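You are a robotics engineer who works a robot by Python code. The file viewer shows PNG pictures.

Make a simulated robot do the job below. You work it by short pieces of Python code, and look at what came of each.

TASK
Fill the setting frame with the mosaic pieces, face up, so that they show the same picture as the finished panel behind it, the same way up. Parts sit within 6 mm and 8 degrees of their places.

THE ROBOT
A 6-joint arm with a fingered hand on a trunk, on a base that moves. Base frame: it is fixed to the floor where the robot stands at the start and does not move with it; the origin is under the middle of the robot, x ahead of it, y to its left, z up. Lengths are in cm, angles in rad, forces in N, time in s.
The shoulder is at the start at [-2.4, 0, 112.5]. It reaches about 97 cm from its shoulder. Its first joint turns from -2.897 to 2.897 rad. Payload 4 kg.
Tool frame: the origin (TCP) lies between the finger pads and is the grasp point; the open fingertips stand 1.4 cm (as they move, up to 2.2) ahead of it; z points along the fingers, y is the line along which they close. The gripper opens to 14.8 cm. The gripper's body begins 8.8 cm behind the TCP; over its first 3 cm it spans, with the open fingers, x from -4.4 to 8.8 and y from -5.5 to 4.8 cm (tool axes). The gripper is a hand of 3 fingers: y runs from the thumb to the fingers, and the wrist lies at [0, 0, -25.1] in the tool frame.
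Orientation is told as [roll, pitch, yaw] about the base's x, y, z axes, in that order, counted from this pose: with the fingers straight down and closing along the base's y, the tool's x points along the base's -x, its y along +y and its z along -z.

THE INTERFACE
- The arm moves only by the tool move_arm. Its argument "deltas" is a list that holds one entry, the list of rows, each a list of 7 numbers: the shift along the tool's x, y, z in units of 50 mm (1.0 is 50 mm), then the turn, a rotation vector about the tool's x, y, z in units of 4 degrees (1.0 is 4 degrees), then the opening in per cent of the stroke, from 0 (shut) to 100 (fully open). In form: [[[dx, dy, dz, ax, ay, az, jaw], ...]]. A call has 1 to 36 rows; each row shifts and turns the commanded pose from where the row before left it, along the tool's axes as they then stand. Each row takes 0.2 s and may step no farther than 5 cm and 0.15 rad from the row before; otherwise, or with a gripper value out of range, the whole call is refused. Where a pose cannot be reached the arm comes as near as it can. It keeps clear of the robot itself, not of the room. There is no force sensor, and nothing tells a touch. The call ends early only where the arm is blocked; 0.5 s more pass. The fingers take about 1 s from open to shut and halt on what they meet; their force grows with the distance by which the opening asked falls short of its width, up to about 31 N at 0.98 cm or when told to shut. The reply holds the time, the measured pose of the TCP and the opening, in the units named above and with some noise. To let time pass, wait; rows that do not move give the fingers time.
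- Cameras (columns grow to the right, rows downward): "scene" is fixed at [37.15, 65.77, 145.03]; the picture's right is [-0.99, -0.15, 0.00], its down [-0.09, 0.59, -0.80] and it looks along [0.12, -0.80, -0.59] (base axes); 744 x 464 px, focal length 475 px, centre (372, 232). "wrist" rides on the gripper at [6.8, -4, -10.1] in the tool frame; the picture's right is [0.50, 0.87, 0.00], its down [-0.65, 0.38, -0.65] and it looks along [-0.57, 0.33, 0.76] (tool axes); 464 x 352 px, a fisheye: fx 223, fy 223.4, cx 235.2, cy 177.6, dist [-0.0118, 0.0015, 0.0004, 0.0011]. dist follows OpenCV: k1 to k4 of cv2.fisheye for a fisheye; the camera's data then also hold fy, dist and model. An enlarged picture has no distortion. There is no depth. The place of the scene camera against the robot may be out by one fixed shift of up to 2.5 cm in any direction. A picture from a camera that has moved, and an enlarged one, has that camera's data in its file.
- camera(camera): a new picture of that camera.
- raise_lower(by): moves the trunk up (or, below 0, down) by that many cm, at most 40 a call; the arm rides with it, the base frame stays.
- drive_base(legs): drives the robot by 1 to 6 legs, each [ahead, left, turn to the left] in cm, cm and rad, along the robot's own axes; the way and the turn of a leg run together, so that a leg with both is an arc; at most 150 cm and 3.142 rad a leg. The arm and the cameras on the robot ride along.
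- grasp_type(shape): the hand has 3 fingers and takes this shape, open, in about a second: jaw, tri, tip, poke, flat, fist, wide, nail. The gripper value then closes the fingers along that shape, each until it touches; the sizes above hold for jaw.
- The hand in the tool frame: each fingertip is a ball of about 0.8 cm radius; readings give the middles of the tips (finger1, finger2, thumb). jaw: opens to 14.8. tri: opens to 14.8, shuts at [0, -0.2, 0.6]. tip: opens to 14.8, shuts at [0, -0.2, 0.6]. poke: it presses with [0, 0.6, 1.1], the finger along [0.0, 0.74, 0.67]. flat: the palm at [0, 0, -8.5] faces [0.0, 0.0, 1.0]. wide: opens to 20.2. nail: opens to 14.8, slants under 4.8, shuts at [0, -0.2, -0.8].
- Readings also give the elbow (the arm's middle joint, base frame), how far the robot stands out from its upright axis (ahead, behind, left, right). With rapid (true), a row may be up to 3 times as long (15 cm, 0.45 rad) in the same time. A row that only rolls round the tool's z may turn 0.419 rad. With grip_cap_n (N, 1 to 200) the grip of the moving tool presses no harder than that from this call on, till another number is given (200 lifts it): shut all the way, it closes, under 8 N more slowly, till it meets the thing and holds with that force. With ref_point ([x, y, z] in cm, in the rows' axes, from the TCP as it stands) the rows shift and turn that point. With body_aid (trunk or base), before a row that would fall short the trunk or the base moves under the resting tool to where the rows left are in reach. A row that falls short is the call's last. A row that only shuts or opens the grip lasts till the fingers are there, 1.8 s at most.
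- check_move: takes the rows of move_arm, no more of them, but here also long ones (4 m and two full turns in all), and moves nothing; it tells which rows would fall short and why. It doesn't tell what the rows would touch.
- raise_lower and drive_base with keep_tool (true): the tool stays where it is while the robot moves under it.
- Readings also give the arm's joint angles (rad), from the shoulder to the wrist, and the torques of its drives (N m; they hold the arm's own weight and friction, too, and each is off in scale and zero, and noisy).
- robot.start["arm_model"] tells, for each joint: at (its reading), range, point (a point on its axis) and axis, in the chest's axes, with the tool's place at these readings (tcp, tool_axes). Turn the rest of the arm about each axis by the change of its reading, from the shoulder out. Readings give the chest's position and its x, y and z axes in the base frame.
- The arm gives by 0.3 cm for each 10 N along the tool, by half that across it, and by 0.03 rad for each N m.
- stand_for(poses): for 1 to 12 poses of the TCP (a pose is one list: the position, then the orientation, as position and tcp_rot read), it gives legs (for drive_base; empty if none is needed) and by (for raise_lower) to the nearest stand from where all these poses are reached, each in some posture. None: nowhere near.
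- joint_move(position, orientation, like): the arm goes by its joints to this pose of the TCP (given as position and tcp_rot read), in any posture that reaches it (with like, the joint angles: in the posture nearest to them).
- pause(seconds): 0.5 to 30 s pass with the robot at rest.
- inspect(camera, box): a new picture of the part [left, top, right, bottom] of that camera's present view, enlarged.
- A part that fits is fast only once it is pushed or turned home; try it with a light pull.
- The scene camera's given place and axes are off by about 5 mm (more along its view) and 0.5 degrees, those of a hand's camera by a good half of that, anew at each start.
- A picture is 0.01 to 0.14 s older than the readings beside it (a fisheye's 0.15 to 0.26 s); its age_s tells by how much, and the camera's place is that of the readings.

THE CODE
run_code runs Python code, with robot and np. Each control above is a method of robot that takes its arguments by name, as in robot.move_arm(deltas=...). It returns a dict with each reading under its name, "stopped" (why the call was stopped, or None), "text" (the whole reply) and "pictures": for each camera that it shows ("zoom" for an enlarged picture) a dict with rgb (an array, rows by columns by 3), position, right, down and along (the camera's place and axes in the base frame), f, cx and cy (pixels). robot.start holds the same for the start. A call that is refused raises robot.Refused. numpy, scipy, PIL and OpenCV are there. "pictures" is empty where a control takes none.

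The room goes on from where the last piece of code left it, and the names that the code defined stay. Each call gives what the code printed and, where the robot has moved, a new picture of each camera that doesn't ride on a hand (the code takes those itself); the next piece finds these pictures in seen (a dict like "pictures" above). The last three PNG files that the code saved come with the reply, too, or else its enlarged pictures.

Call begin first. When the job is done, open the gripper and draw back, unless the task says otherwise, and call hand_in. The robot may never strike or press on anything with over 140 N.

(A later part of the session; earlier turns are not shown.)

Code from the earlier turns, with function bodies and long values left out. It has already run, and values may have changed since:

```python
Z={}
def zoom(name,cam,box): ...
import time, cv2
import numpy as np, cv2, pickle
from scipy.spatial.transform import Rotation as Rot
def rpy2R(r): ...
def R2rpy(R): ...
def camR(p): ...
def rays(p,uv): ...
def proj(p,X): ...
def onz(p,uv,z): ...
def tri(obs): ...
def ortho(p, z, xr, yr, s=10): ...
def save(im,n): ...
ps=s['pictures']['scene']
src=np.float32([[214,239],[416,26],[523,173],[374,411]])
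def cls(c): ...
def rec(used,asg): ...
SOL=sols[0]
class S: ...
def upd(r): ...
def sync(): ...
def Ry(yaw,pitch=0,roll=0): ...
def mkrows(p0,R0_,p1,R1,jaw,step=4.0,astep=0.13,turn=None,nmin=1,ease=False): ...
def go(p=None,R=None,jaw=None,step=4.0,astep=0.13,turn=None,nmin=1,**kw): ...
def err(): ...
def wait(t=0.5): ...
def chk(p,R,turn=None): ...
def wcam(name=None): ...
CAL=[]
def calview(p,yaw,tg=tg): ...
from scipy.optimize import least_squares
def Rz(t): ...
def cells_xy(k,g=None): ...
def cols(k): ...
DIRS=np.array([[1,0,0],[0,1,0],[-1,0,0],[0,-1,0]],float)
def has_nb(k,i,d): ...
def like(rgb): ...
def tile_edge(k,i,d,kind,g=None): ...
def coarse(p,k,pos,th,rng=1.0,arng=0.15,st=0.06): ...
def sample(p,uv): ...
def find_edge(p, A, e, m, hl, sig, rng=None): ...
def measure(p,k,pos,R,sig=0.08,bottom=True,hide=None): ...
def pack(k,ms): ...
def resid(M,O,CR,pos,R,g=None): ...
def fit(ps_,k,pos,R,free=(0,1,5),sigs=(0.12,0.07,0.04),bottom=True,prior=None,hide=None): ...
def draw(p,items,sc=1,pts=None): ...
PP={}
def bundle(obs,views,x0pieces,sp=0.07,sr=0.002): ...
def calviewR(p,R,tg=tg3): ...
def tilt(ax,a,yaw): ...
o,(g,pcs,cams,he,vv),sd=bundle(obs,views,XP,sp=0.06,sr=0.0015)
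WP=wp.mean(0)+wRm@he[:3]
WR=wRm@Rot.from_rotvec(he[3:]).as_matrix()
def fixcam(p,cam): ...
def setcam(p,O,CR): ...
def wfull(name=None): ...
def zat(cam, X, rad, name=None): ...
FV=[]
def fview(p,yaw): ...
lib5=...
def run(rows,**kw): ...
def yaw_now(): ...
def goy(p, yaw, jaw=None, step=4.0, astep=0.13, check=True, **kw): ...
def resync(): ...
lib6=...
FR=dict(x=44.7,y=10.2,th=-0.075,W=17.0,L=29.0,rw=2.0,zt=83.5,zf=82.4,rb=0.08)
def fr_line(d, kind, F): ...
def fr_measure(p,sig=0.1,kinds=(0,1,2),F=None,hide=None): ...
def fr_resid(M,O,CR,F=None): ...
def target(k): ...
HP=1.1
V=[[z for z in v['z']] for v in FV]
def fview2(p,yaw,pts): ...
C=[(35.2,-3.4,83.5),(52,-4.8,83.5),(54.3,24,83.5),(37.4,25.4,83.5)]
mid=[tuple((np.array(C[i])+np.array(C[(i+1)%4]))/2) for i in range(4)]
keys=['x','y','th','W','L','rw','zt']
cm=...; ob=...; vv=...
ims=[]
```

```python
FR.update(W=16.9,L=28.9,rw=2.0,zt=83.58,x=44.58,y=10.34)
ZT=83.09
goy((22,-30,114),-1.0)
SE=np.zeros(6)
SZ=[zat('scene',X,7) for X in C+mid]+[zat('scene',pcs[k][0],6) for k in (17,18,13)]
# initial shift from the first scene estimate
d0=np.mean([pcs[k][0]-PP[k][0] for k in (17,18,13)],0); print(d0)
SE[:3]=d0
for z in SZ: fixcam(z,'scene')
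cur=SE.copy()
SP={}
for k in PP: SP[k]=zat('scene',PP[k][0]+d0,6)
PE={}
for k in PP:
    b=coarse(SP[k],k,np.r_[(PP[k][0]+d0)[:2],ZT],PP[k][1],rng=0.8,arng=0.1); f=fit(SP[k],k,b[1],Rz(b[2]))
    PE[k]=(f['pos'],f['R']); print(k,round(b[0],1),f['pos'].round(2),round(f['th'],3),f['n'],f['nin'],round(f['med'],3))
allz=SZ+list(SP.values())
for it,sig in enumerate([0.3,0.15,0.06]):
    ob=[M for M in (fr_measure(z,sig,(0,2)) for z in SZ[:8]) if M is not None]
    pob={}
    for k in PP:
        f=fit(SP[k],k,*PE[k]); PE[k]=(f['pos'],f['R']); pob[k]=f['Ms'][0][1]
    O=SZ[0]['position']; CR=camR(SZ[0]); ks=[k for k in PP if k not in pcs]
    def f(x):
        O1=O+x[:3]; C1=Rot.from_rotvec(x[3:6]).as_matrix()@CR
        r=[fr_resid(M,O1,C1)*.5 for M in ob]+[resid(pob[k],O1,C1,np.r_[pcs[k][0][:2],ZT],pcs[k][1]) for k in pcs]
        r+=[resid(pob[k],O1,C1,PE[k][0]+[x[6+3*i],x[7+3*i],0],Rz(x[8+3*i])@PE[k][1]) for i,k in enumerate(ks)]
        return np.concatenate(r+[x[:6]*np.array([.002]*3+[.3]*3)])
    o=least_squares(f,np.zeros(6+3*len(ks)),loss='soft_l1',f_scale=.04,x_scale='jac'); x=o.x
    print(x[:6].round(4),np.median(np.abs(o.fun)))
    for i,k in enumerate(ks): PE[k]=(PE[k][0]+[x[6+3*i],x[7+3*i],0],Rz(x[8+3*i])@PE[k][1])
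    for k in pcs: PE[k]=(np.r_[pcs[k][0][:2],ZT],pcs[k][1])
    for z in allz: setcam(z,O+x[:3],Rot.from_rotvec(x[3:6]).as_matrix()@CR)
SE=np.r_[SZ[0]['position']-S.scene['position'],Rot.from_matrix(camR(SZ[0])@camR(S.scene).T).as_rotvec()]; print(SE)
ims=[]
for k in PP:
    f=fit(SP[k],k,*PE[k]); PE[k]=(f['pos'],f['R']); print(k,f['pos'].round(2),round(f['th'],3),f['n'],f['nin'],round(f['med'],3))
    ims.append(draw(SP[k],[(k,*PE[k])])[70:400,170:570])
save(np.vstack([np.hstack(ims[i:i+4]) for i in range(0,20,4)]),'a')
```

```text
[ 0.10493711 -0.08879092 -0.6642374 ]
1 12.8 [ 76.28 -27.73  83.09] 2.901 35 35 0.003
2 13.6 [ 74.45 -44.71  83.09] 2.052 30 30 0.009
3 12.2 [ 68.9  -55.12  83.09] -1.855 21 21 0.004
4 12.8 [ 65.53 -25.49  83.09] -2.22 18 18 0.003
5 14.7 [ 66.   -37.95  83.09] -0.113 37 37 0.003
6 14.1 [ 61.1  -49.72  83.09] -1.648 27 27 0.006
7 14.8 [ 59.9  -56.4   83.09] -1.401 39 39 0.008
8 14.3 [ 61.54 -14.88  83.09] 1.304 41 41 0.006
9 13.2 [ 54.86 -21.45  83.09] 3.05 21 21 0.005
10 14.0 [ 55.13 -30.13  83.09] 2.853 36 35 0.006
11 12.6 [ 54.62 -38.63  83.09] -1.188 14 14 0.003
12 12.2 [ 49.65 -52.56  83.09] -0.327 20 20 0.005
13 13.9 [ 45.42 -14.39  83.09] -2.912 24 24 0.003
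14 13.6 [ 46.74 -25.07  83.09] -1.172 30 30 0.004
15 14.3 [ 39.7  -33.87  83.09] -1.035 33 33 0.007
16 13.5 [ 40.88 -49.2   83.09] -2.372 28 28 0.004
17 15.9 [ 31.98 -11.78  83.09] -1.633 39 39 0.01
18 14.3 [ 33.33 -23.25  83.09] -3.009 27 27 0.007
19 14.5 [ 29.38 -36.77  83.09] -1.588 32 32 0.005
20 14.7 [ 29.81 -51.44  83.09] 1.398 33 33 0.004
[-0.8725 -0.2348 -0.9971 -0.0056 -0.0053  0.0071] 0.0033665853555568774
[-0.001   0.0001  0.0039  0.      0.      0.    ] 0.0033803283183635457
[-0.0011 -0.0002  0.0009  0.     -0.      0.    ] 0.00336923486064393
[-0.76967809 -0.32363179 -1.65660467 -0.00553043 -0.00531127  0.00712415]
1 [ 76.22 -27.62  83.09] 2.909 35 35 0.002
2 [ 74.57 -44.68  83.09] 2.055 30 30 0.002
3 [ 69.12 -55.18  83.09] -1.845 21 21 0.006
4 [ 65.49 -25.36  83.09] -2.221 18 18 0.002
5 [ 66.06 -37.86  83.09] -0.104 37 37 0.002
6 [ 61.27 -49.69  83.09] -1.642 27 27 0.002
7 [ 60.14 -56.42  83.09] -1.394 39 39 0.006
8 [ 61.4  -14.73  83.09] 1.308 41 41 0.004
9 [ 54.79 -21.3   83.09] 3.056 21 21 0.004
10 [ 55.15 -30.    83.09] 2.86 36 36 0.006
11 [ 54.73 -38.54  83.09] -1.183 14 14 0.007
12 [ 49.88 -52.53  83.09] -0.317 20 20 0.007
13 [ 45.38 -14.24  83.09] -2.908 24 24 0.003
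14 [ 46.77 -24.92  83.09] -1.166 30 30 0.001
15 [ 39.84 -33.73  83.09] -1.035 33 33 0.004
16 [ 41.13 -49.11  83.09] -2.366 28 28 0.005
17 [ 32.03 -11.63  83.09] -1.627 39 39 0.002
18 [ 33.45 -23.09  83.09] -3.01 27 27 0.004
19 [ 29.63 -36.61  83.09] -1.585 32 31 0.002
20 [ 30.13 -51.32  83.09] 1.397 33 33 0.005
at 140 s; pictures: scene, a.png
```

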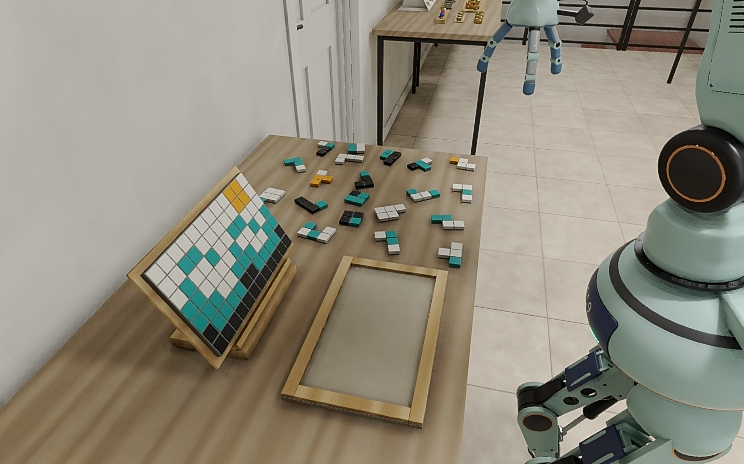

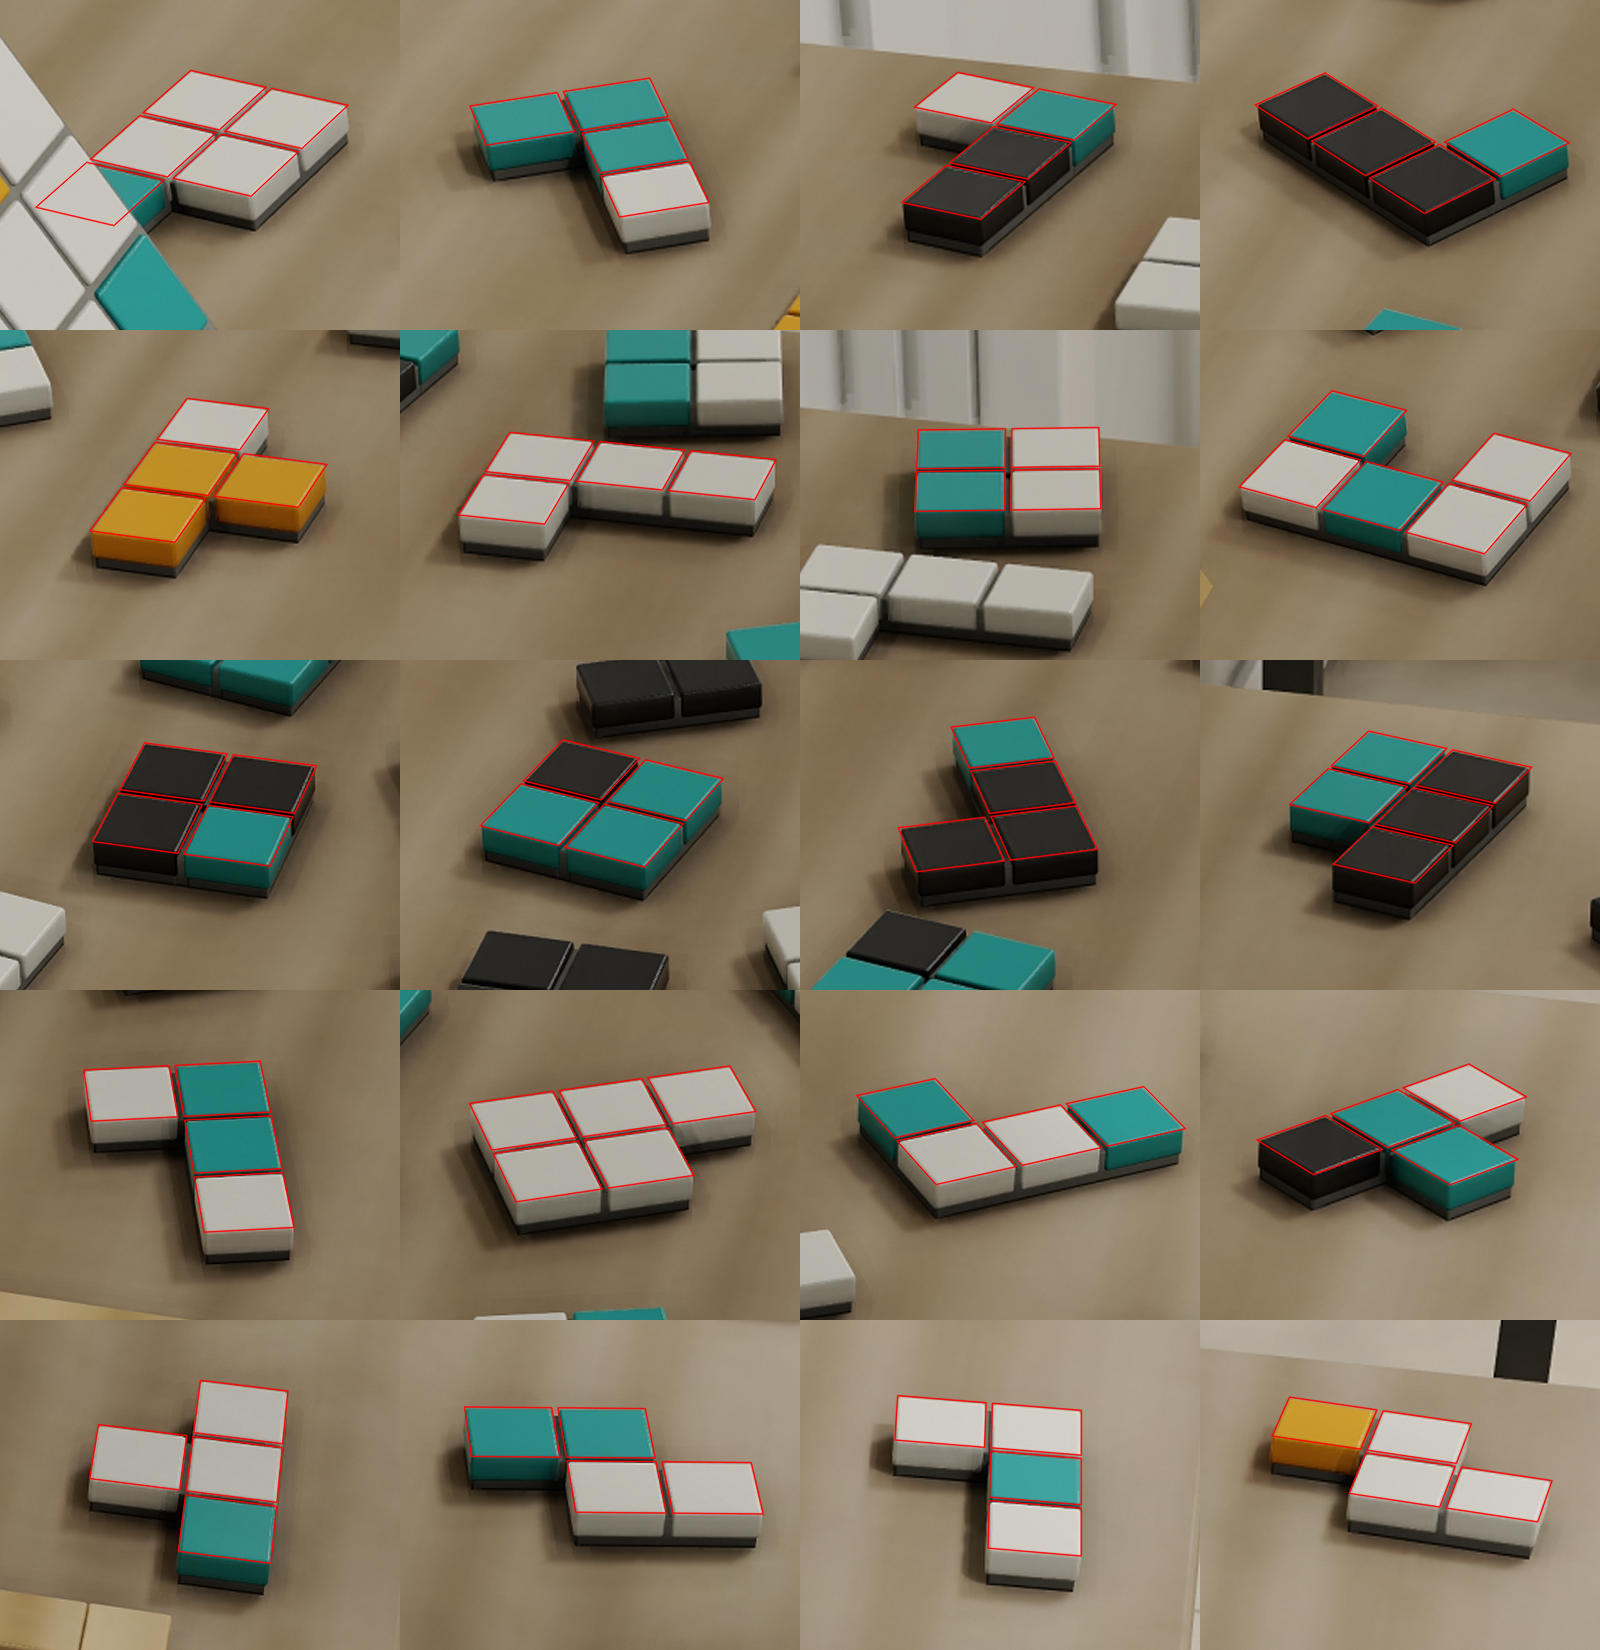

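```python
def side(p,A,e,ur,zr,s=150):
    us=np.arange(ur[0],ur[1],1/s); zs=np.arange(zr[1],zr[0],-1/s)
    X=A[None,None,:]*[1,1,0]+us[None,:,None]*e+zs[:,None,None]*np.array([0,0,1.])
    uv=proj(p,X).astype(np.float32); im=cv2.remap(p['rgb'],uv[...,0],uv[...,1],cv2.INTER_CUBIC)
    for z in np.arange(np.ceil(zr[0]*10)/10,zr[1],.1):
        y=int((zr[1]-z)*s); big=abs(z*2-round(z*2))<.01
        cv2.line(im,(0,y),(30 if big else 12,y),(255,0,0),1)
        if big: cv2.putText(im,'%.1f'%z,(32,y+4),0,.45,(255,0,0),1)
    return im
ims=[]
for k in (18,17):
    pos,R=PE[k]; cx=cells_xy(k); best=max(((i,d) for i in range(4) for d in range(4) if (R@DIRS[d])[1]>.8),key=lambda a:(R@np.r_[cx[a[0]],0])[1])
    i,d=best; A=pos+R@(np.r_[cx[i],0]+DIRS[d]*1.12); e=R@DIRS[(d+1)%4]
    z=zat('scene',A,3); ims.append(side(z,A,e,(-2,2),(81.5,83.9)))
A,e,n,_=fr_line(3,1,FR); z=zat('scene',A,3); ims.append(side(z,A,e,(-2,2),(81.5,83.9)))
A,e,n,_=fr_line(1,1,FR); A=A+n*2; z=zat('scene',A,3); ims.append(side(z,A,e,(-2,2),(81.5,83.9)))
save(np.vstack([np.hstack(ims[:2]),np.hstack(ims[2:])]),'a')
# panel pose by PnP on the picture's corners
pp=fixcam(dict(Z['panel']),'scene')
obj=np.array([[0,0,0],[28.8,0,0],[28.8,16.8,0],[0,16.8,0]],float)
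K=np.array([[pp['f'],0,pp['cx']],[0,pp['f'],pp['cy']],[0,0,1]])
ok,rv,tv=cv2.solvePnP(obj,src.astype(float),K,None,flags=cv2.SOLVEPNP_IPPE)
Rp=camR(pp)@cv2.Rodrigues(rv)[0]; tp=pp['position']+camR(pp)@tv.ravel()
print((obj@Rp.T+tp).round(1)); PANEL=(tp,Rp)
print(onz(pp,[(430,421),(531,240)],81.9))
sc0=fixcam(dict(ps),'scene'); print('table',onz(sc0,[(487,156),(269,135),(463,450),(475,310)],81.9))
```

```text
[[ 74.6  21.9 100.9]
 [ 72.2  -6.8 101. ]
 [ 63.9  -6.1  86.4]
 [ 66.4  22.6  86.3]]
[[64.07686591 19.54929329 81.9       ]
 [62.37120384 -1.85344587 81.9       ]]
table [[ 23.25026729 -58.45425387  81.9       ]
 [ 88.5869293  -62.98930072  81.9       ]
 [ 29.82717666  29.62194142  81.9       ]
 [ 27.72965409   2.87103735  81.9       ]]
at 140 s; pictures: a.png
```

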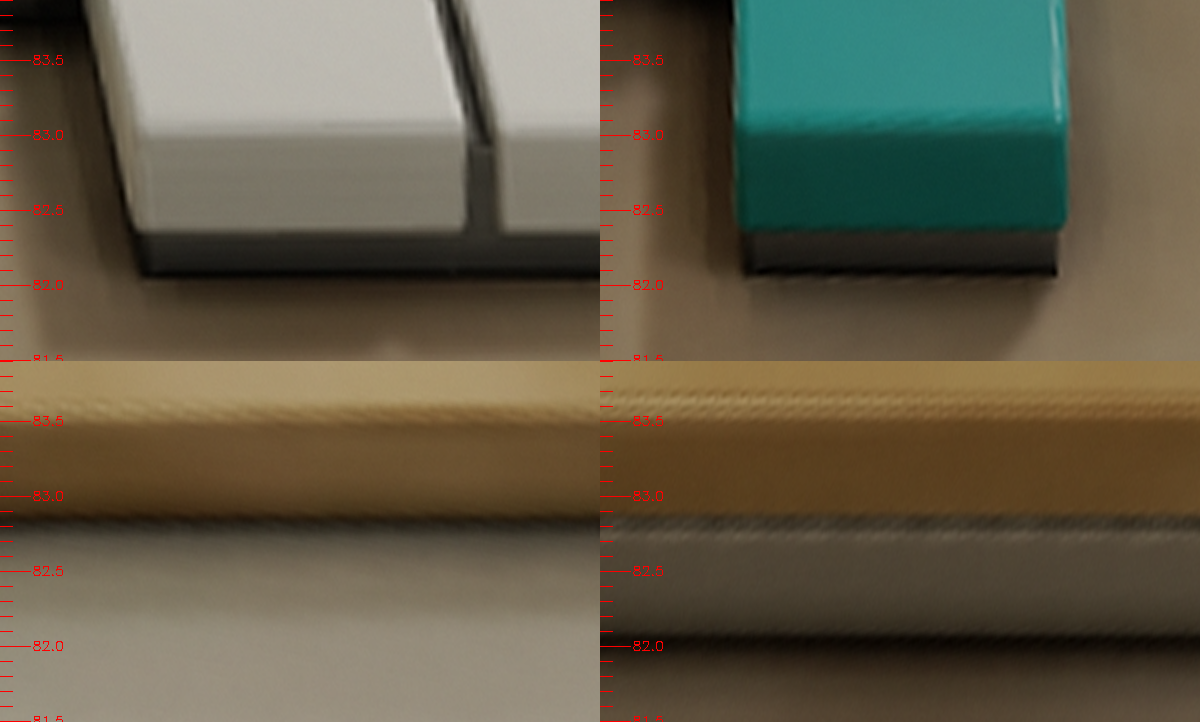

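```python
FR.update(zf=82.8,zt=83.6); ZT=83.1; HP=1.1
lib7 = r'''
RB=0.8
FA=np.radians([30,150,270])   # finger1, finger2, thumb in the tool's xy
def rects(k):
    cx=cells_xy(k); out=[]; cs=SOL[k][1]
    for i,a in enumerate(cs):
        for j,b in enumerate(cs):
            if j>i and abs(a[0]-b[0])+abs(a[1]-b[1])==1:
                out.append(((cx[i]+cx[j])/2,np.abs(cx[i]-cx[j])/2+1.12))
    for i,a in enumerate(cs):
        if all(q in cs for q in [(a[0]+1,a[1]),(a[0],a[1]+1),(a[0]+1,a[1]+1)]): out.append((cx[i]-1.2,np.array([2.32,2.32])))
    return np.array([o[0] for o in out]),np.array([o[1] for o in out])
_RC={}
def sdf_all(k,q):
    if k not in _RC: _RC[k]=rects(k)
    c,h=_RC[k]; d=q[...,None,:]-c; e=np.abs(d)-h; m=np.maximum(e,0); n=np.linalg.norm(m,axis=-1)
    return n+np.minimum(e.max(-1),0), np.sign(d)*m/np.maximum(n,1e-9)[...,None]
def sdf(k,q): return sdf_all(k,q)[0].min(-1)
def sdf_w(k,pose,X):
    return sdf(k,(np.asarray(X)[...,:2]-pose[0][:2])@pose[1][:2,:2])
def contacts(k,c,phi):
    # c (...,2), phi (...): direction of the first finger in the piece frame
    a=phi[...,None]+np.radians([0,120,240]); u=np.stack([np.cos(a),np.sin(a)],-1); r=np.full(a.shape,7.5)
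    for i in range(40):
        r=np.maximum(r-(sdf(k,c[...,None,:]+u*r[...,None])-RB),0)
    q=c[...,None,:]+u*r[...,None]; d,n=sdf_all(k,q)
    return r,q,u,d,n
def plan_grasps(k):
    g=np.arange(-2.6,2.61,0.1); X,Y,PH=np.meshgrid(g,g,np.radians(np.arange(0,120,3)),indexing='ij')
    c=np.stack([X.ravel(),Y.ravel()],1); ph=PH.ravel()
    r,q,u,d,n=contacts(k,c,ph); ok=(np.ptp(r,axis=1)<0.25)&(r.min(1)>1.2)
    c,ph,r,q,u,d,n=[z[ok] for z in (c,ph,r,q,u,d,n)]; out=[]
    for i in range(len(c)):
        dev=[];typ=[]
        for f in range(3):
            ns=n[i,f][d[i,f]<RB+0.12]; an=np.arctan2(u[i,f,0]*ns[:,1]-u[i,f,1]*ns[:,0],ns@u[i,f])
            n0=n[i,f][d[i,f].argmin()]
            if an.max()-an.min()>1.2 and an.max()>0>an.min(): dev.append(0); typ.append('V')
            else:
                dev.append(np.degrees(np.arctan2(u[i,f,0]*n0[1]-u[i,f,1]*n0[0],n0@u[i,f])))
                t=np.array([-n0[1],n0[0]]); mg=[sdf(k,q[i,f]+t*s_) for s_ in (-.35,.35)]
                typ.append('F' if max(mg)<RB+0.012 and np.abs(n0).max()>.999 else 'C')
        out.append(dict(k=k,c=c[i],phi=ph[i],r=r[i],q=q[i],dev=np.array(dev),typ=''.join(typ)))
    for o in out:
        dv=np.abs(o['dev']); o['cost']=dv.max()/15+dv.mean()/30+o['typ'].count('C')*1.2+np.linalg.norm(o['c'])/1.5+np.ptp(o['r'])*2-0.5*o['typ'].count('V')
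    return sorted(out,key=lambda o:o['cost'])
def drawg(g):
    s=22; im=np.full((260,260,3),235,np.uint8); T=lambda q:(int(130-q[1]*s),int(130-q[0]*s))
    for c in cells_xy(g['k']): cv2.rectangle(im,T(c+1.12),T(c-1.12),(120,120,120),-1)
    for q in g['q']: cv2.circle(im,T(q),int(RB*s),(40,90,200),2); cv2.line(im,T(q),T(g['c']),(200,0,0),1)
    cv2.circle(im,T((0,0)),3,(0,160,0),-1)
    cv2.putText(im,'%d %s %s r%.1f c%.1f'%(g['k'],g['typ'],np.round(g['dev']).astype(int),g['r'].mean(),g['cost']),(2,14),0,.42,(0,0,0),1)
    return im
'''
open('lib7.py','w').write(lib7); exec(lib7)
t=time.time(); GR={k:plan_grasps(k) for k in (17,13,18,9,14,8)}; print(time.time()-t)
def distinct(L,n=6):
    o=[]
    for g_ in L:
        if all(np.linalg.norm(g_['c']-h['c'])>0.7 or abs((g_['phi']-h['phi']+np.pi/3)%(2*np.pi/3)-np.pi/3)>0.25 for h in o): o.append(g_)
        if len(o)==n: break
    return o
save(np.vstack([np.hstack([drawg(g_) for g_ in (distinct(GR[k])*6)[:6]]) for k in GR]),'a')
```

```text
86.29133105278015
at 140 s; pictures: a.png
```

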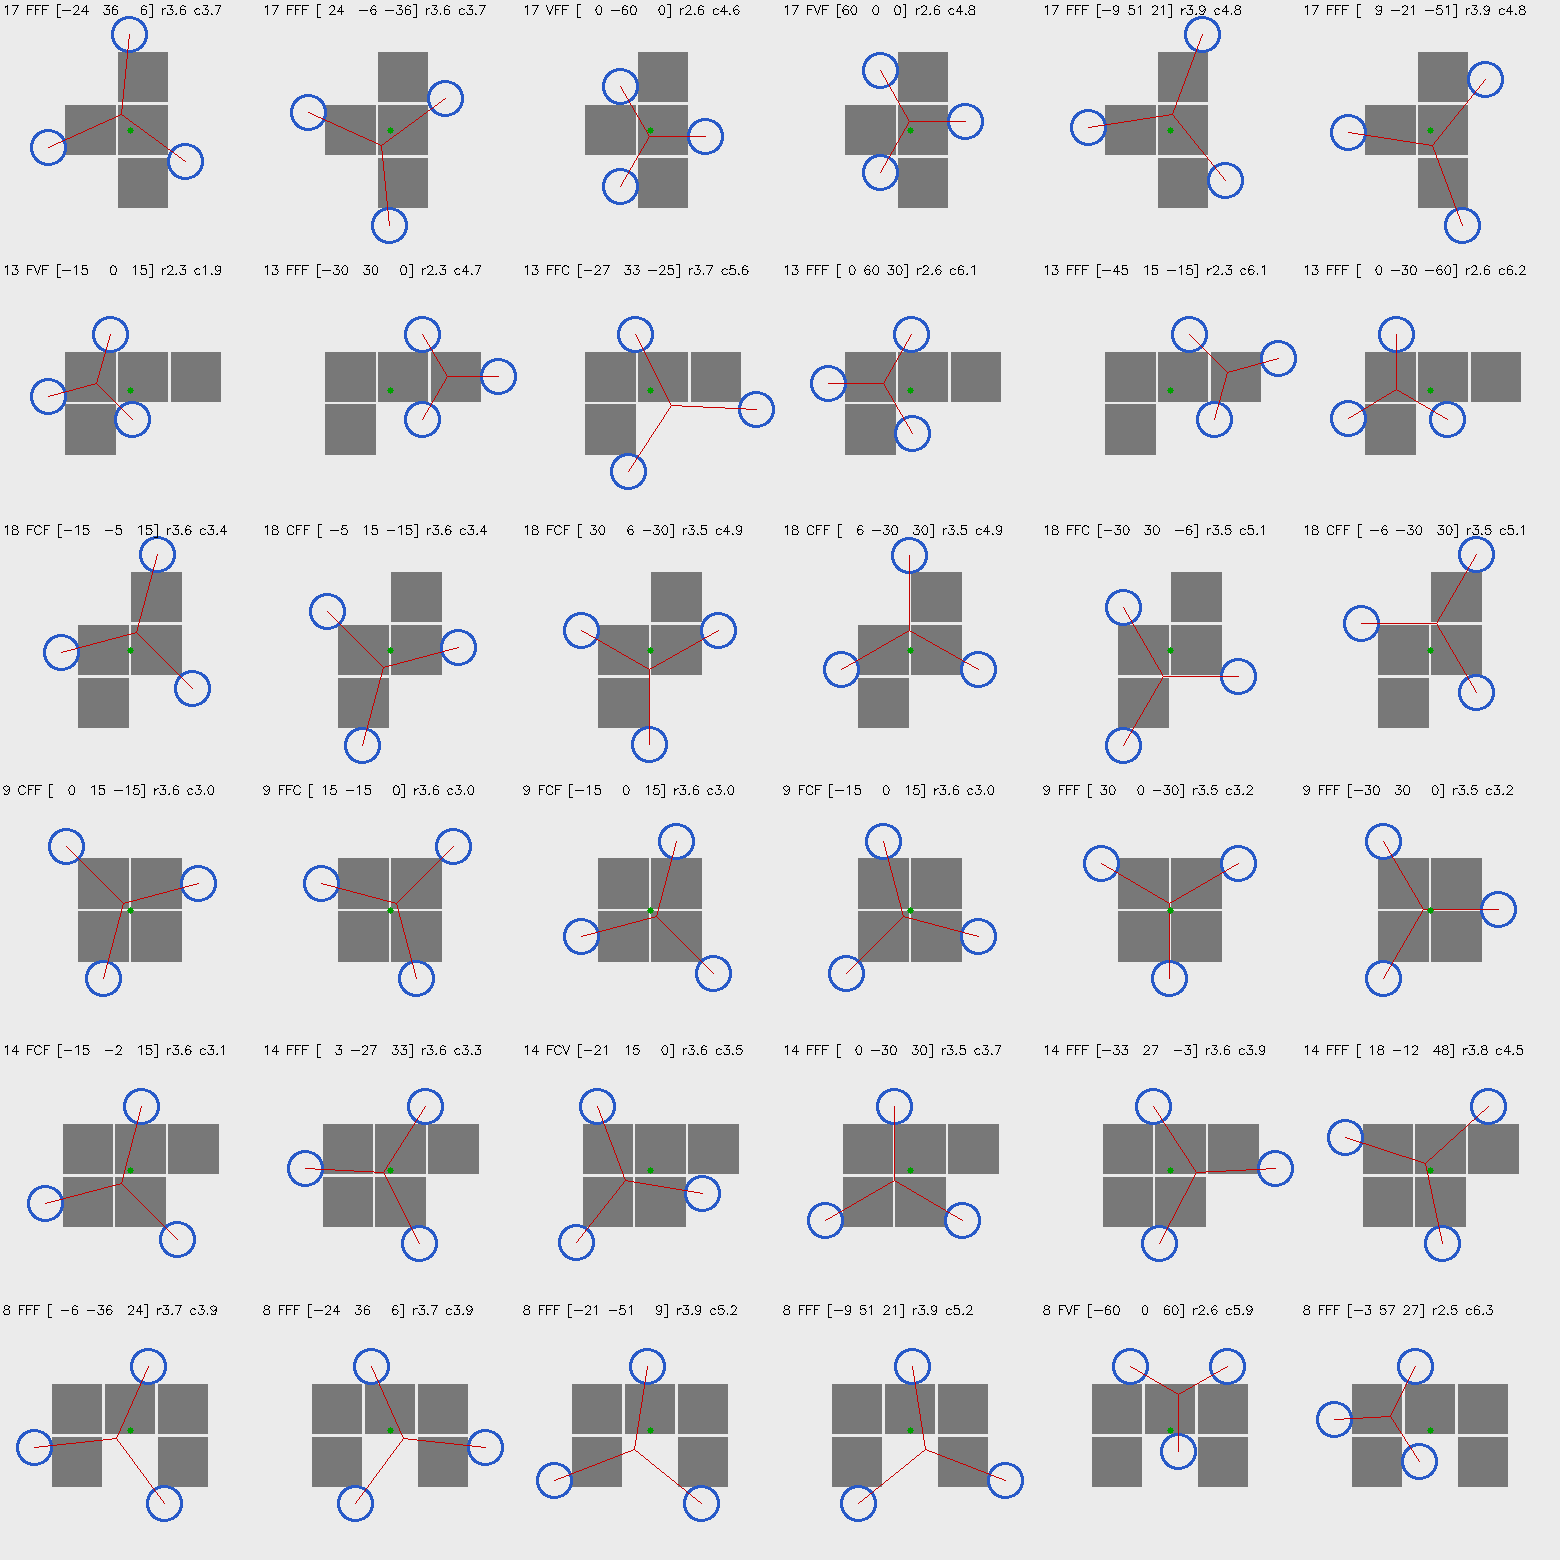

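```python
lib8 = r'''
def jaw_for(r): return float(np.clip((r-0.8)*2/14.8*100,0,100))
def tool_of(p):
    Rt=camR(p)@WR.T; return p['position']-Rt@WP,Rt
def to_tool(p,pos,R):
    pt,Rt=tool_of(p); return Rt.T@(pos-pt),Rt.T@R
def from_tool(pt,Rt,rel): return pt+Rt@rel[0],Rt@rel[1]
def thof(R): return np.arctan2(R[1,0],R[0,0])
def tiltof(R): return np.degrees(np.arccos(np.clip(R[2,2],-1,1)))
def wrap(a): return (a+np.pi)%(2*np.pi)-np.pi
def look(k,pos,R,free=(0,1,2,5),rad=5.5,rng=0.6,arng=0.08,name=None,prior=(1,1,.15,.05,.05,.3),docoarse=True):
    p=zat('wrist',pos,rad)
    if docoarse:
        b=coarse(p,k,np.array(pos,float),thof(R),rng=rng,arng=arng); pos=b[1]; R=Rz(b[2]-thof(R))@R
    f=fit(p,k,pos,R,free=free,prior=prior); f['p']=p; f['rel']=to_tool(p,f['pos'],f['R'])
    f['im']=draw(p,[(k,f['pos'],f['R'])],1,f['Ms'][0][1]['uv'])
    if name: save(f['im'],name)
    return f
def fs(f): return 'k%d pos %s th %.3f tilt %.1f n %d/%d med %.3f'%(f['k'],np.round(f['pos'],2),f['th'],tiltof(f['R']),f['nin'],f['n'],f['med'])
def gpose(g,pos,R,hc,n):
    # TCP position and yaw for grasp g on the piece at (pos,R); hc: ball centre above the piece's top
    p=pos+Rz(thof(R))@np.r_[g['c'],0]+[0,0,hc+0.6]
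    return p,thof(R)+g['phi']-np.pi/6+n*2*np.pi/3
def tipr(): return np.round(np.hypot(S.tips[:,0],S.tips[:,1]),2),np.round(S.tips[:,2],2)
'''
open('lib8.py','w').write(lib8); exec(lib8)
k=13; g_=GR[13][0]
for n in range(-2,3): print(n,gpose(g_,*PE[k],0,n))
```

```text
-2 (array([ 45.43635492, -15.76857035,  83.69      ]), np.float64(-5.787972881340912))
-1 (array([ 45.43635492, -15.76857035,  83.69      ]), np.float64(-3.693577778947717))
0 (array([ 45.43635492, -15.76857035,  83.69      ]), np.float64(-1.5991826765545216))
1 (array([ 45.43635492, -15.76857035,  83.69      ]), np.float64(0.49521242583867364))
2 (array([ 45.43635492, -15.76857035,  83.69      ]), np.float64(2.589607528231869))
at 140 s; pictures: none, as the robot has not moved
```

```python
p,yw=gpose(g_,*PE[k],-0.1,0)
goy(np.r_[p[:2],97],yw,jaw=50)
goy(np.r_[p[:2],86.5],yw); go(jaw=jaw_for(3.0))
for i in range(3):
    wait(0.5); print(S.w,tipr())
f=look(k,*PE[k],name='a'); print(fs(f),f['sd'],err())
print(from_tool(S.cp,S.cR,f['rel'])[0],tool_of(f['p'])[0]-S.cp)
z=zat('scene',S.cp,6,'b'); wfull('c')
```

```text
4.39 (array([3.06, 3.  , 2.98]), array([0.63, 0.7 , 0.68]))
4.39 (array([3.06, 3.  , 2.98]), array([0.63, 0.7 , 0.68]))
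4.39 (array([3.06, 3.  , 2.98]), array([0.63, 0.7 , 0.68]))
Traceback (most recent call last):
  File "code26", line 7, in <module>
    f=look(k,*PE[k],name='a'); print(fs(f),f['sd'],err())
TypeError: 'NoneType' object does not support item assignment
at 147 s; pictures: scene, 366_zoom.png
```

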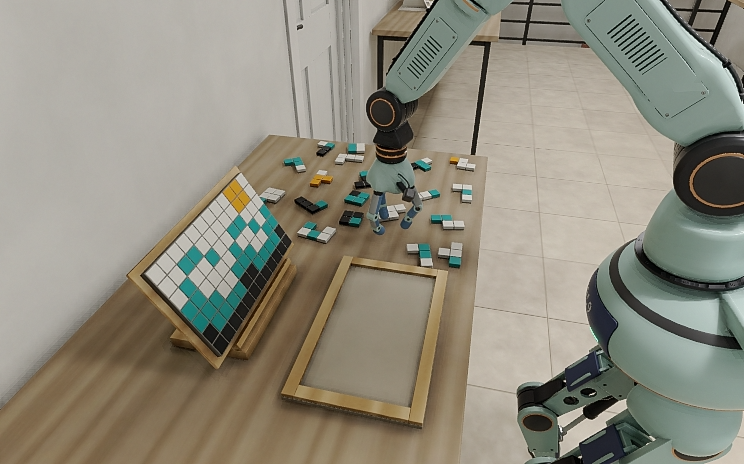

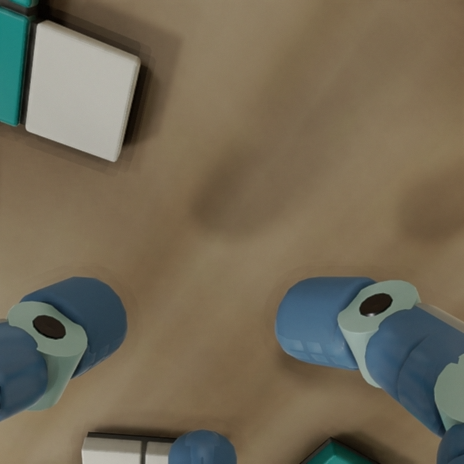

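```python
print(S.r['text']); print(S.cp,err())
zoom('a','scene',[340,160,490,280]); wfull('b')
z=zat('scene',(38,-10.5,83.1),7)
b=coarse(z,13,np.array([38,-10.5,83.1]),-2.9,rng=2.5,arng=0.4); f=fit(z,13,b[1],Rz(b[2]),free=(0,1,5)); print(b[0],fs(f))
save(draw(z,[(13,f['pos'],f['R']),(17,*PE[17])]),'c')
```

```text
clock: 146.7
position: [45.58, -15.96, 86.61]
tcp_rot: [0.001, -0.004, -1.599]
width: 4.39
shape: jaw
fingertips: [[2.64, 1.54, 0.63], [-2.59, 1.52, 0.7], [-0.02, -2.98, 0.68]]
joint angles: [0.323, 0.602, 0.0, 1.808, 0.07, 0.606, -0.347]
joint torques: [-0.4, -19.45, -1.05, -2.9, -0.27, -0.03, 0.16]
elbow: [24.2, -7.8, 137.89]
trunk travel left (down, up): [-27.5, 4.2]
robot x, y, heading: [0.04, -0.06, 0.001]
stands out: [51.3, 27.8, 35.7, 26.0]
chest position: [-5.49, 0.02, 112.88]
chest axes: [[0.9912, 0.0, -0.1322], [0.0, 1.0, 0.0], [0.1322, 0.0, 0.9912]]
[ 45.43635492 -15.76857035  86.5       ] (array([ 0.14, -0.19,  0.11]), array([-0.004 , -0.0009,  0.0002]))
13.999495 k13 pos [ 38.23 -10.77  83.1 ] th -2.978 tilt 0.0 n 24/24 med 0.003
at 147 s; pictures: a.png, b.png, c.png
```

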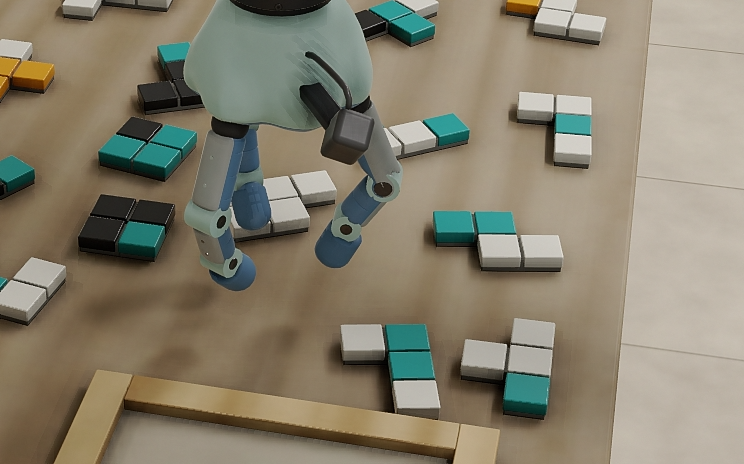

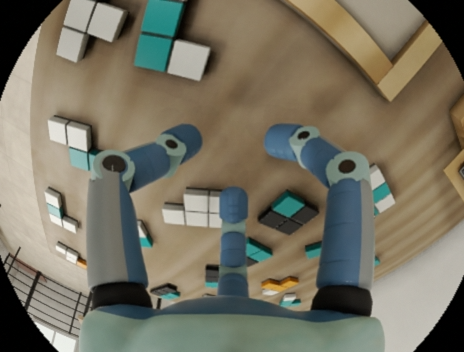

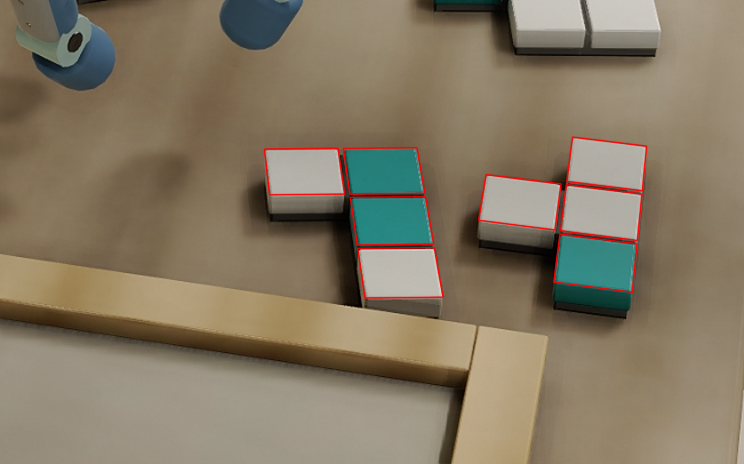

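```python
PE[13]=(f['pos'],f['R'])
def drawtips(z,pt=None,Rt=None,rad=0.8):
    im=z['rgb'].copy(); pt=S.pos if pt is None else pt; Rt=S.R if Rt is None else Rt
    for t in S.tips:
        X=pt+Rt@t; u=proj(z,X); d=(X-z['position'])@z['along']
        cv2.circle(im,tuple(np.round(u*16).astype(int)),int(z['f']*rad/d*16),(255,0,0),1,cv2.LINE_AA,4)
    return im
z=zat('scene',S.cp,6); save(drawtips(z,S.cp,S.cR),'a')
z=zat('wrist',S.cp,5); save(drawtips(z,*tool_of(z)),'b')
goy(np.r_[S.cp[:2],97],None,step=2)
def trace(j,rows=None,**kw):
    t0=S.r['clock']; S.jaw=j
    r=upd(robot.move_arm(deltas=[rows or [[0,0,0,0,0,0,j]]],**kw)); print('jaw',j,list(r['pictures']))
    for i in range(6):
        print('  ',round(S.r['clock']-t0,2),S.w,*tipr(),S.pos)
        r=robot.camera(camera='wrist')
        if 'fingertips' in r: upd(r)
        else: wait(0.5)
trace(50); trace(30)
```

```text
jaw 50 []
   0.7 7.3 [4.41 4.31 4.49] [0.65 0.6  0.62] [ 45.41 -15.9   97.02]
   1.2 7.33 [4.41 4.31 4.49] [0.65 0.6  0.62] [ 45.41 -15.9   97.02]
   1.7 7.33 [4.41 4.31 4.49] [0.65 0.6  0.62] [ 45.41 -15.9   97.02]
   2.2 7.33 [4.41 4.31 4.49] [0.65 0.6  0.62] [ 45.41 -15.9   97.02]
   2.8 7.33 [4.41 4.31 4.49] [0.65 0.6  0.62] [ 45.41 -15.9   97.02]
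   3.3 7.33 [4.41 4.31 4.49] [0.65 0.6  0.62] [ 45.41 -15.9   97.02]
jaw 30 []
   1.1 4.37 [2.9  2.8  2.82] [0.56 0.49 0.54] [ 45.41 -15.9   97.02]
   1.6 4.43 [2.98 3.01 2.99] [0.58 0.58 0.58] [ 45.41 -15.9   97.02]
   2.1 4.43 [2.98 3.01 2.99] [0.58 0.58 0.58] [ 45.41 -15.9   97.02]
   2.6 4.43 [2.98 3.01 2.99] [0.58 0.58 0.58] [ 45.41 -15.9   97.02]
   3.2 4.43 [2.98 3.01 2.99] [0.58 0.58 0.58] [ 45.41 -15.9   97.02]
   3.7 4.43 [2.98 3.01 2.99] [0.58 0.58 0.58] [ 45.41 -15.9   97.02]
at 156 s; pictures: scene, a.png, b.png
```

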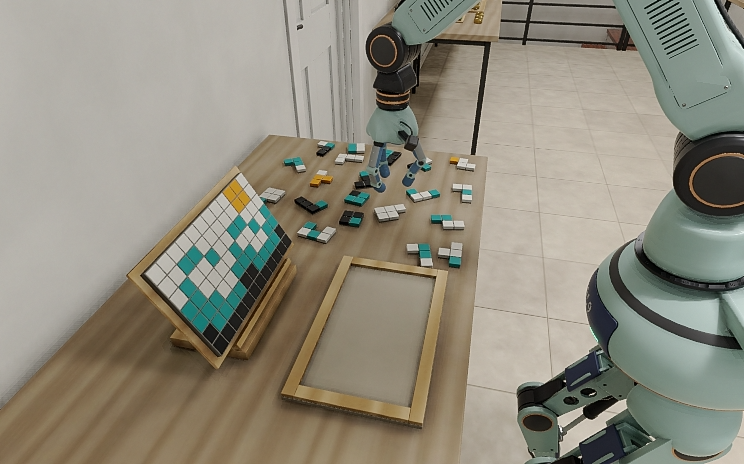

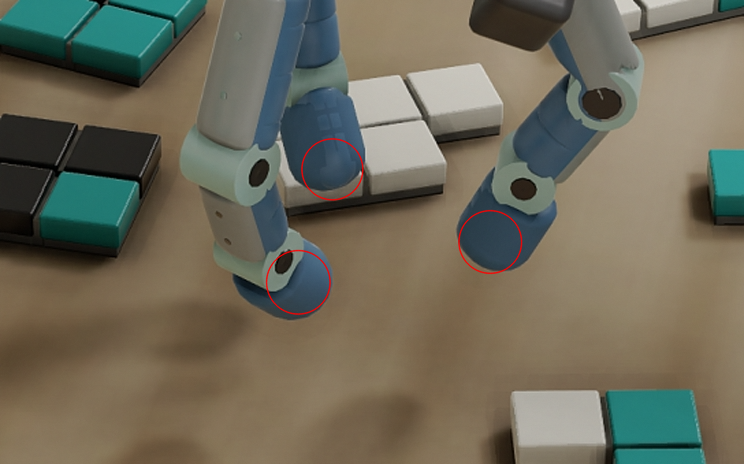

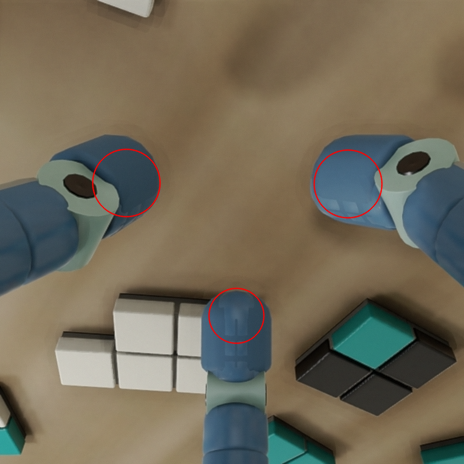

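```python
def survey(ks,show=False):
    ims=[]
    for k in ks:
        z=zat('scene',PE[k][0],6); f=fit(z,k,*PE[k])
        if f is None: print(k,'not seen'); continue
        print(k,np.round(f['pos']-PE[k][0],2)[:2],round(wrap(f['th']-thof(PE[k][1])),3),f['nin'],f['n'],end=' | ')
survey(range(1,21)); print()
goy((45.4,-15,86),None,step=1.5); wait(.5)
for z in [84.6,84.0,83.8,83.7,83.6,83.5,83.4,83.3,83.2]:
    go((45.4,-15,z),step=0.5); wait(.5); p=wfull()
    print(z,np.round(S.pos[2]-z,2),np.round(tool_of(p)[0][2]-z,2),*tipr(),S.r['joint torques'])
zat('scene',(45.4,-15,82.5),4,'a')
go((45.4,-15,86),step=1)
```

```text
1 [ 0.01 -0.  ] -0.0 33 33 | 2 [ 0.01 -0.02] 0.001 30 30 | 3 [ 0.01 -0.03] -0.001 21 21 | 4 [0. 0.] 0.001 18 18 | 5 [-0.  0.] -0.0 37 37 | 6 [ 0.01 -0.02] -0.001 33 33 | 7 [0.01 0.04] 0.003 42 42 | 8 [0.   0.01] -0.0 41 41 | 9 [-0.  0.] -0.001 21 21 | 10 [ 0. -0.] 0.001 34 36 | 11 [0.26 0.11] 0.001 7 12 | 12 [0.03 0.  ] -0.012 9 9 | 13 [0.   0.01] -0.0 24 24 | 14 [-0.01  0.02] -0.0 33 33 | 15 [-0.01 -0.01] 0.001 36 36 | 16 [-0.02 -0.03] -0.001 16 16 | 17 [-0.01 -0.  ] -0.0 39 39 | 18 [ 0.01 -0.01] 0.001 33 33 | 19 [-0. -0.] 0.0 31 32 | 20 [-0.02 -0.01] 0.001 33 33 | 
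84.6 -0.03 -0.2 [2.98 3.01 2.99] [0.58 0.58 0.58] [-0.16, -19.92, -0.83, -2.57, -0.25, -0.01, 0.17]
84.0 -0.12 -0.06 [2.98 3.01 2.99] [0.58 0.58 0.58] [0.18, -20.15, -1.03, -2.32, -0.25, -0.01, 0.14]
83.8 -0.14 0.01 [2.98 3.01 2.99] [0.58 0.58 0.58] [-0.07, -20.19, -0.88, -2.69, -0.23, -0.09, 0.1]
83.7 -0.04 0.11 [2.98 3.01 2.99] [0.58 0.58 0.58] [-0.13, -20.04, -1.34, -2.5, -0.26, -0.08, 0.2]
83.6 -0.04 -0.04 [2.98 3.01 2.99] [0.58 0.58 0.58] [-0.06, -20.18, -0.98, -2.67, -0.26, -0.07, 0.17]
83.5 0.03 -0.11 [3.   3.01 2.99] [0.51 0.58 0.58] [0.12, -18.43, -1.18, -2.38, -0.09, 0.05, 0.13]
83.4 0.16 0.05 [3.03 3.01 2.99] [0.6  0.58 0.58] [-0.33, -16.96, -0.99, -1.32, -0.11, -0.09, 0.16]
83.3 0.24 0.2 [3.03 3.01 2.99] [0.6  0.58 0.58] [-0.34, -16.44, -1.01, -1.47, -0.22, -0.17, 0.15]
83.2 0.36 0.33 [3.03 3.01 2.99] [0.6  0.58 0.58] [-0.92, -14.31, -0.95, -0.88, -0.18, -0.23, 0.22]
at 169 s; pictures: scene, a.png
```

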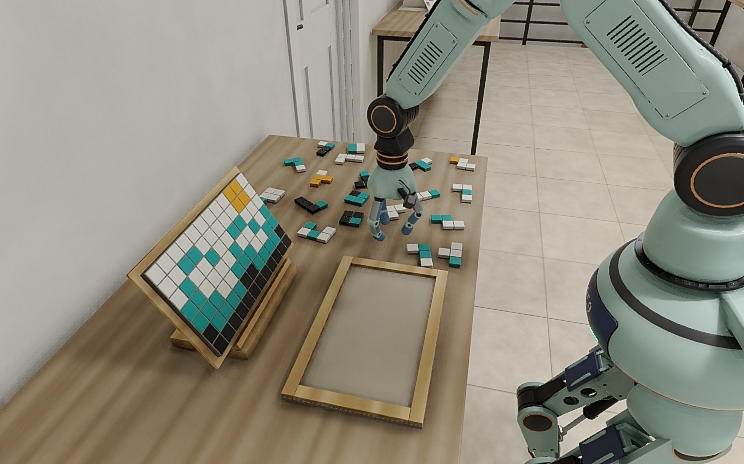

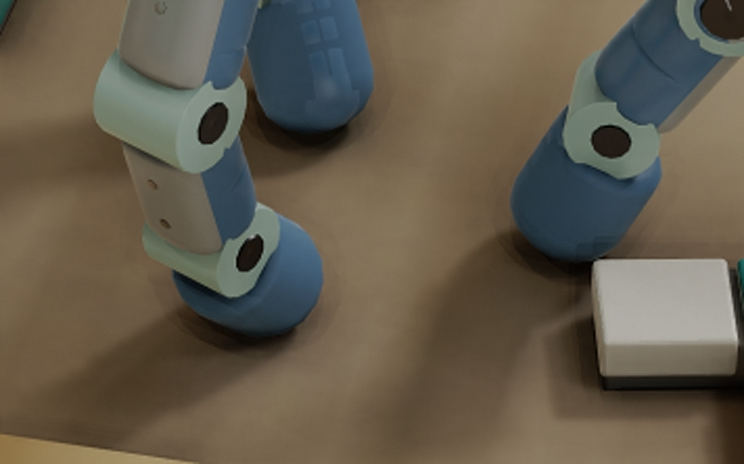

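```python
lib9 = r'''
def map_grasps(k,ref):
    a=cells_xy(ref); b=cells_xy(k); out=[]
    if len(a)!=len(b): return out
    for m in (1,-1):
        for i in range(4):
            M=np.round(Rz(i*np.pi/2)[:2,:2])@np.diag([1,m]); t=a@M.T
            if np.linalg.norm(t[:,None]-b[None],axis=2).min(1).max()<.01:
                for g in GR[ref]:
                    if g['cost']>6.2: break
                    u=M@np.array([np.cos(g['phi']),np.sin(g['phi'])]); h=dict(g); h.update(k=k,c=M@g['c'],q=g['q']@M.T,phi=np.arctan2(u[1],u[0])%(2*np.pi/3)); out.append(h)
                return out
    return out
def fr_sdf(X):
    q=(np.asarray(X)[...,:2]-[FR['x'],FR['y']])@Rz(FR['th'])[:2,:2]; e=np.abs(q)-[FR['W']/2+2,FR['L']/2+2]
    return np.linalg.norm(np.maximum(e,0),axis=-1)+np.minimum(e.max(-1),0)
def clearance(g,pose,dr=0.45):
    k=g['k']; R=Rz(thof(pose[1]))[:2,:2]; u=(g['q']-g['c'])/g['r'][:,None]; r=g['r'].max()+dr
    P1=pose[0][:2]+(g['c']+u*r)@R.T; P2=pose[0][:2]+(g['c']+u*(r+.6))@R.T; P3=pose[0][:2]+(g['c']+u*(r+1.0))@R.T
    c=min((fr_sdf(P1)-1.0).min(),(fr_sdf(P3)-1.0).min())
    for j in PE:
        if j!=k and j not in PLACED and np.linalg.norm(PE[j][0]-pose[0])<14:
            c=min(c,(sdf_w(j,PE[j],P1)-1.0).min(),(sdf_w(j,PE[j],P2)-0.95).min())
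    return c
def options(k,minc=0.25,n=4):
    L=[g for g in GA[k] if clearance(g,PE[k])>minc]
    return distinct(L,n)
def gs(g): return '%s dev%s r%.2f cost%.1f'%(g['typ'],np.round(g['dev']).astype(int),g['r'].mean(),g['cost'])
def tq(): return S.r['joint torques'][1]
'''
open('lib9.py','w').write(lib9); exec(lib9)
PLACED={}
GA={}
for k in PE:
    for ref in GR:
        o=map_grasps(k,ref)
        if o: GA[k]=o; break
    print(k,len(GA[k]),[(gs(g),round(clearance(g,PE[k]),1)) for g in options(k,n=3)])
k=15; g_=options(k)[0]
print([np.round(gpose(g_,*PE[k],0,n)[1],2) for n in range(-2,3)])
```

```text
1 250 [('FCF dev[-15  -2  15] r3.59 cost3.1', np.float64(3.2)), ('FFF dev[  3 -27  33] r3.59 cost3.3', np.float64(2.2)), ('FCV dev[-21  15   0] r3.59 cost3.5', np.float64(2.7))]
2 88 [('FVF dev[-15   0  15] r2.30 cost1.9', np.float64(3.6)), ('FFF dev[-30  30   0] r2.25 cost4.7', np.float64(2.7)), ('FFC dev[-27  33 -25] r3.68 cost5.6', np.float64(3.1))]
3 88 [('FVF dev[-15   0  15] r2.30 cost1.9', np.float64(2.3)), ('FFF dev[-30  30   0] r2.25 cost4.7', np.float64(1.6)), ('FFC dev[-27  33 -25] r3.68 cost5.6', np.float64(2.0))]
4 88 [('FVF dev[-15   0  15] r2.30 cost1.9', np.float64(3.4)), ('FFF dev[-30  30   0] r2.25 cost4.7', np.float64(1.8)), ('FFC dev[-27  33 -25] r3.68 cost5.6', np.float64(2.3))]
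5 172 [('FFF dev[-24  36   6] r3.63 cost3.7', np.float64(1.5)), ('FFF dev[ 24  -6 -36] r3.63 cost3.7', np.float64(3.0)), ('VFF dev[  0 -60   0] r2.60 cost4.6', np.float64(2.6))]
6 88 []
7 332 [('FFC dev[ 15 -15   0] r3.58 cost3.0', np.float64(0.4)), ('FCF dev[-15   0  15] r3.58 cost3.0', np.float64(1.6)), ('FFF dev[  0 -30  30] r3.54 cost3.2', np.float64(0.9))]
8 109 [('FFF dev[ -6 -36  24] r3.66 cost3.9', np.float64(2.4)), ('FFF dev[-24  36   6] r3.66 cost3.9', np.float64(0.3)), ('FFF dev[-21 -51   9] r3.87 cost5.2', np.float64(2.0))]
9 332 [('FFC dev[ 15 -15   0] r3.58 cost3.0', np.float64(0.9)), ('FCF dev[-15   0  15] r3.58 cost3.0', np.float64(0.3)), ('FCF dev[-15  -5  15] r3.59 cost3.1', np.float64(0.3))]
10 332 [('CFF dev[  0  15 -15] r3.58 cost3.0', np.float64(0.9)), ('FFC dev[ 15 -15   0] r3.58 cost3.0', np.float64(1.1)), ('FCF dev[-15   0  15] r3.58 cost3.0', np.float64(0.3))]
11 88 [('FVF dev[-15   0  15] r2.30 cost1.9', np.float64(1.0)), ('FFF dev[-30  30   0] r2.25 cost4.7', np.float64(3.7)), ('FFC dev[-27  33 -25] r3.68 cost5.6', np.float64(2.0))]
12 250 [('FCF dev[-15  -2  15] r3.59 cost3.1', np.float64(1.6)), ('FFF dev[  3 -27  33] r3.59 cost3.3', np.float64(1.5)), ('FCV dev[-21  15   0] r3.59 cost3.5', np.float64(3.7))]
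13 88 []
14 250 [('FCF dev[-15  -2  15] r3.59 cost3.1', np.float64(0.9)), ('FCV dev[-21  15   0] r3.59 cost3.5', np.float64(1.6)), ('FFF dev[  0 -30  30] r3.53 cost3.7', np.float64(1.6))]
15 88 [('FVF dev[-15   0  15] r2.30 cost1.9', np.float64(2.5)), ('FFF dev[-30  30   0] r2.25 cost4.7', np.float64(1.2)), ('FFC dev[-27  33 -25] r3.68 cost5.6', np.float64(1.8))]
16 172 [('FFF dev[-24  36   6] r3.63 cost3.7', np.float64(4.0)), ('FFF dev[ 24  -6 -36] r3.63 cost3.7', np.float64(2.4)), ('VFF dev[  0 -60   0] r2.60 cost4.6', np.float64(3.2))]
17 172 [('VFF dev[  0 -60   0] r2.60 cost4.6', np.float64(1.0)), ('FVF dev[60  0  0] r2.61 cost4.8', np.float64(1.2))]
18 194 [('FCF dev[-15  -5  15] r3.59 cost3.4', np.float64(4.1)), ('CFF dev[ -5  15 -15] r3.59 cost3.4', np.float64(2.8)), ('FCF dev[ 30   6 -30] r3.54 cost4.9', np.float64(3.2))]
19 88 [('FVF dev[-15   0  15] r2.30 cost1.9', np.float64(3.0)), ('FFF dev[-30  30   0] r2.25 cost4.7', np.float64(2.8)), ('FFC dev[-27  33 -25] r3.68 cost5.6', np.float64(2.0))]
20 194 [('FCF dev[-15  -5  15] r3.59 cost3.4', np.float64(4.1)), ('CFF dev[ -5  15 -15] r3.59 cost3.4', np.float64(3.1)), ('FCF dev[ 30   6 -30] r3.54 cost4.9', np.float64(1.9))]
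[np.float64(-4.44), np.float64(-2.34), np.float64(-0.25), np.float64(1.84), np.float64(3.94)]
at 169 s; pictures: none, as the robot has not moved
```

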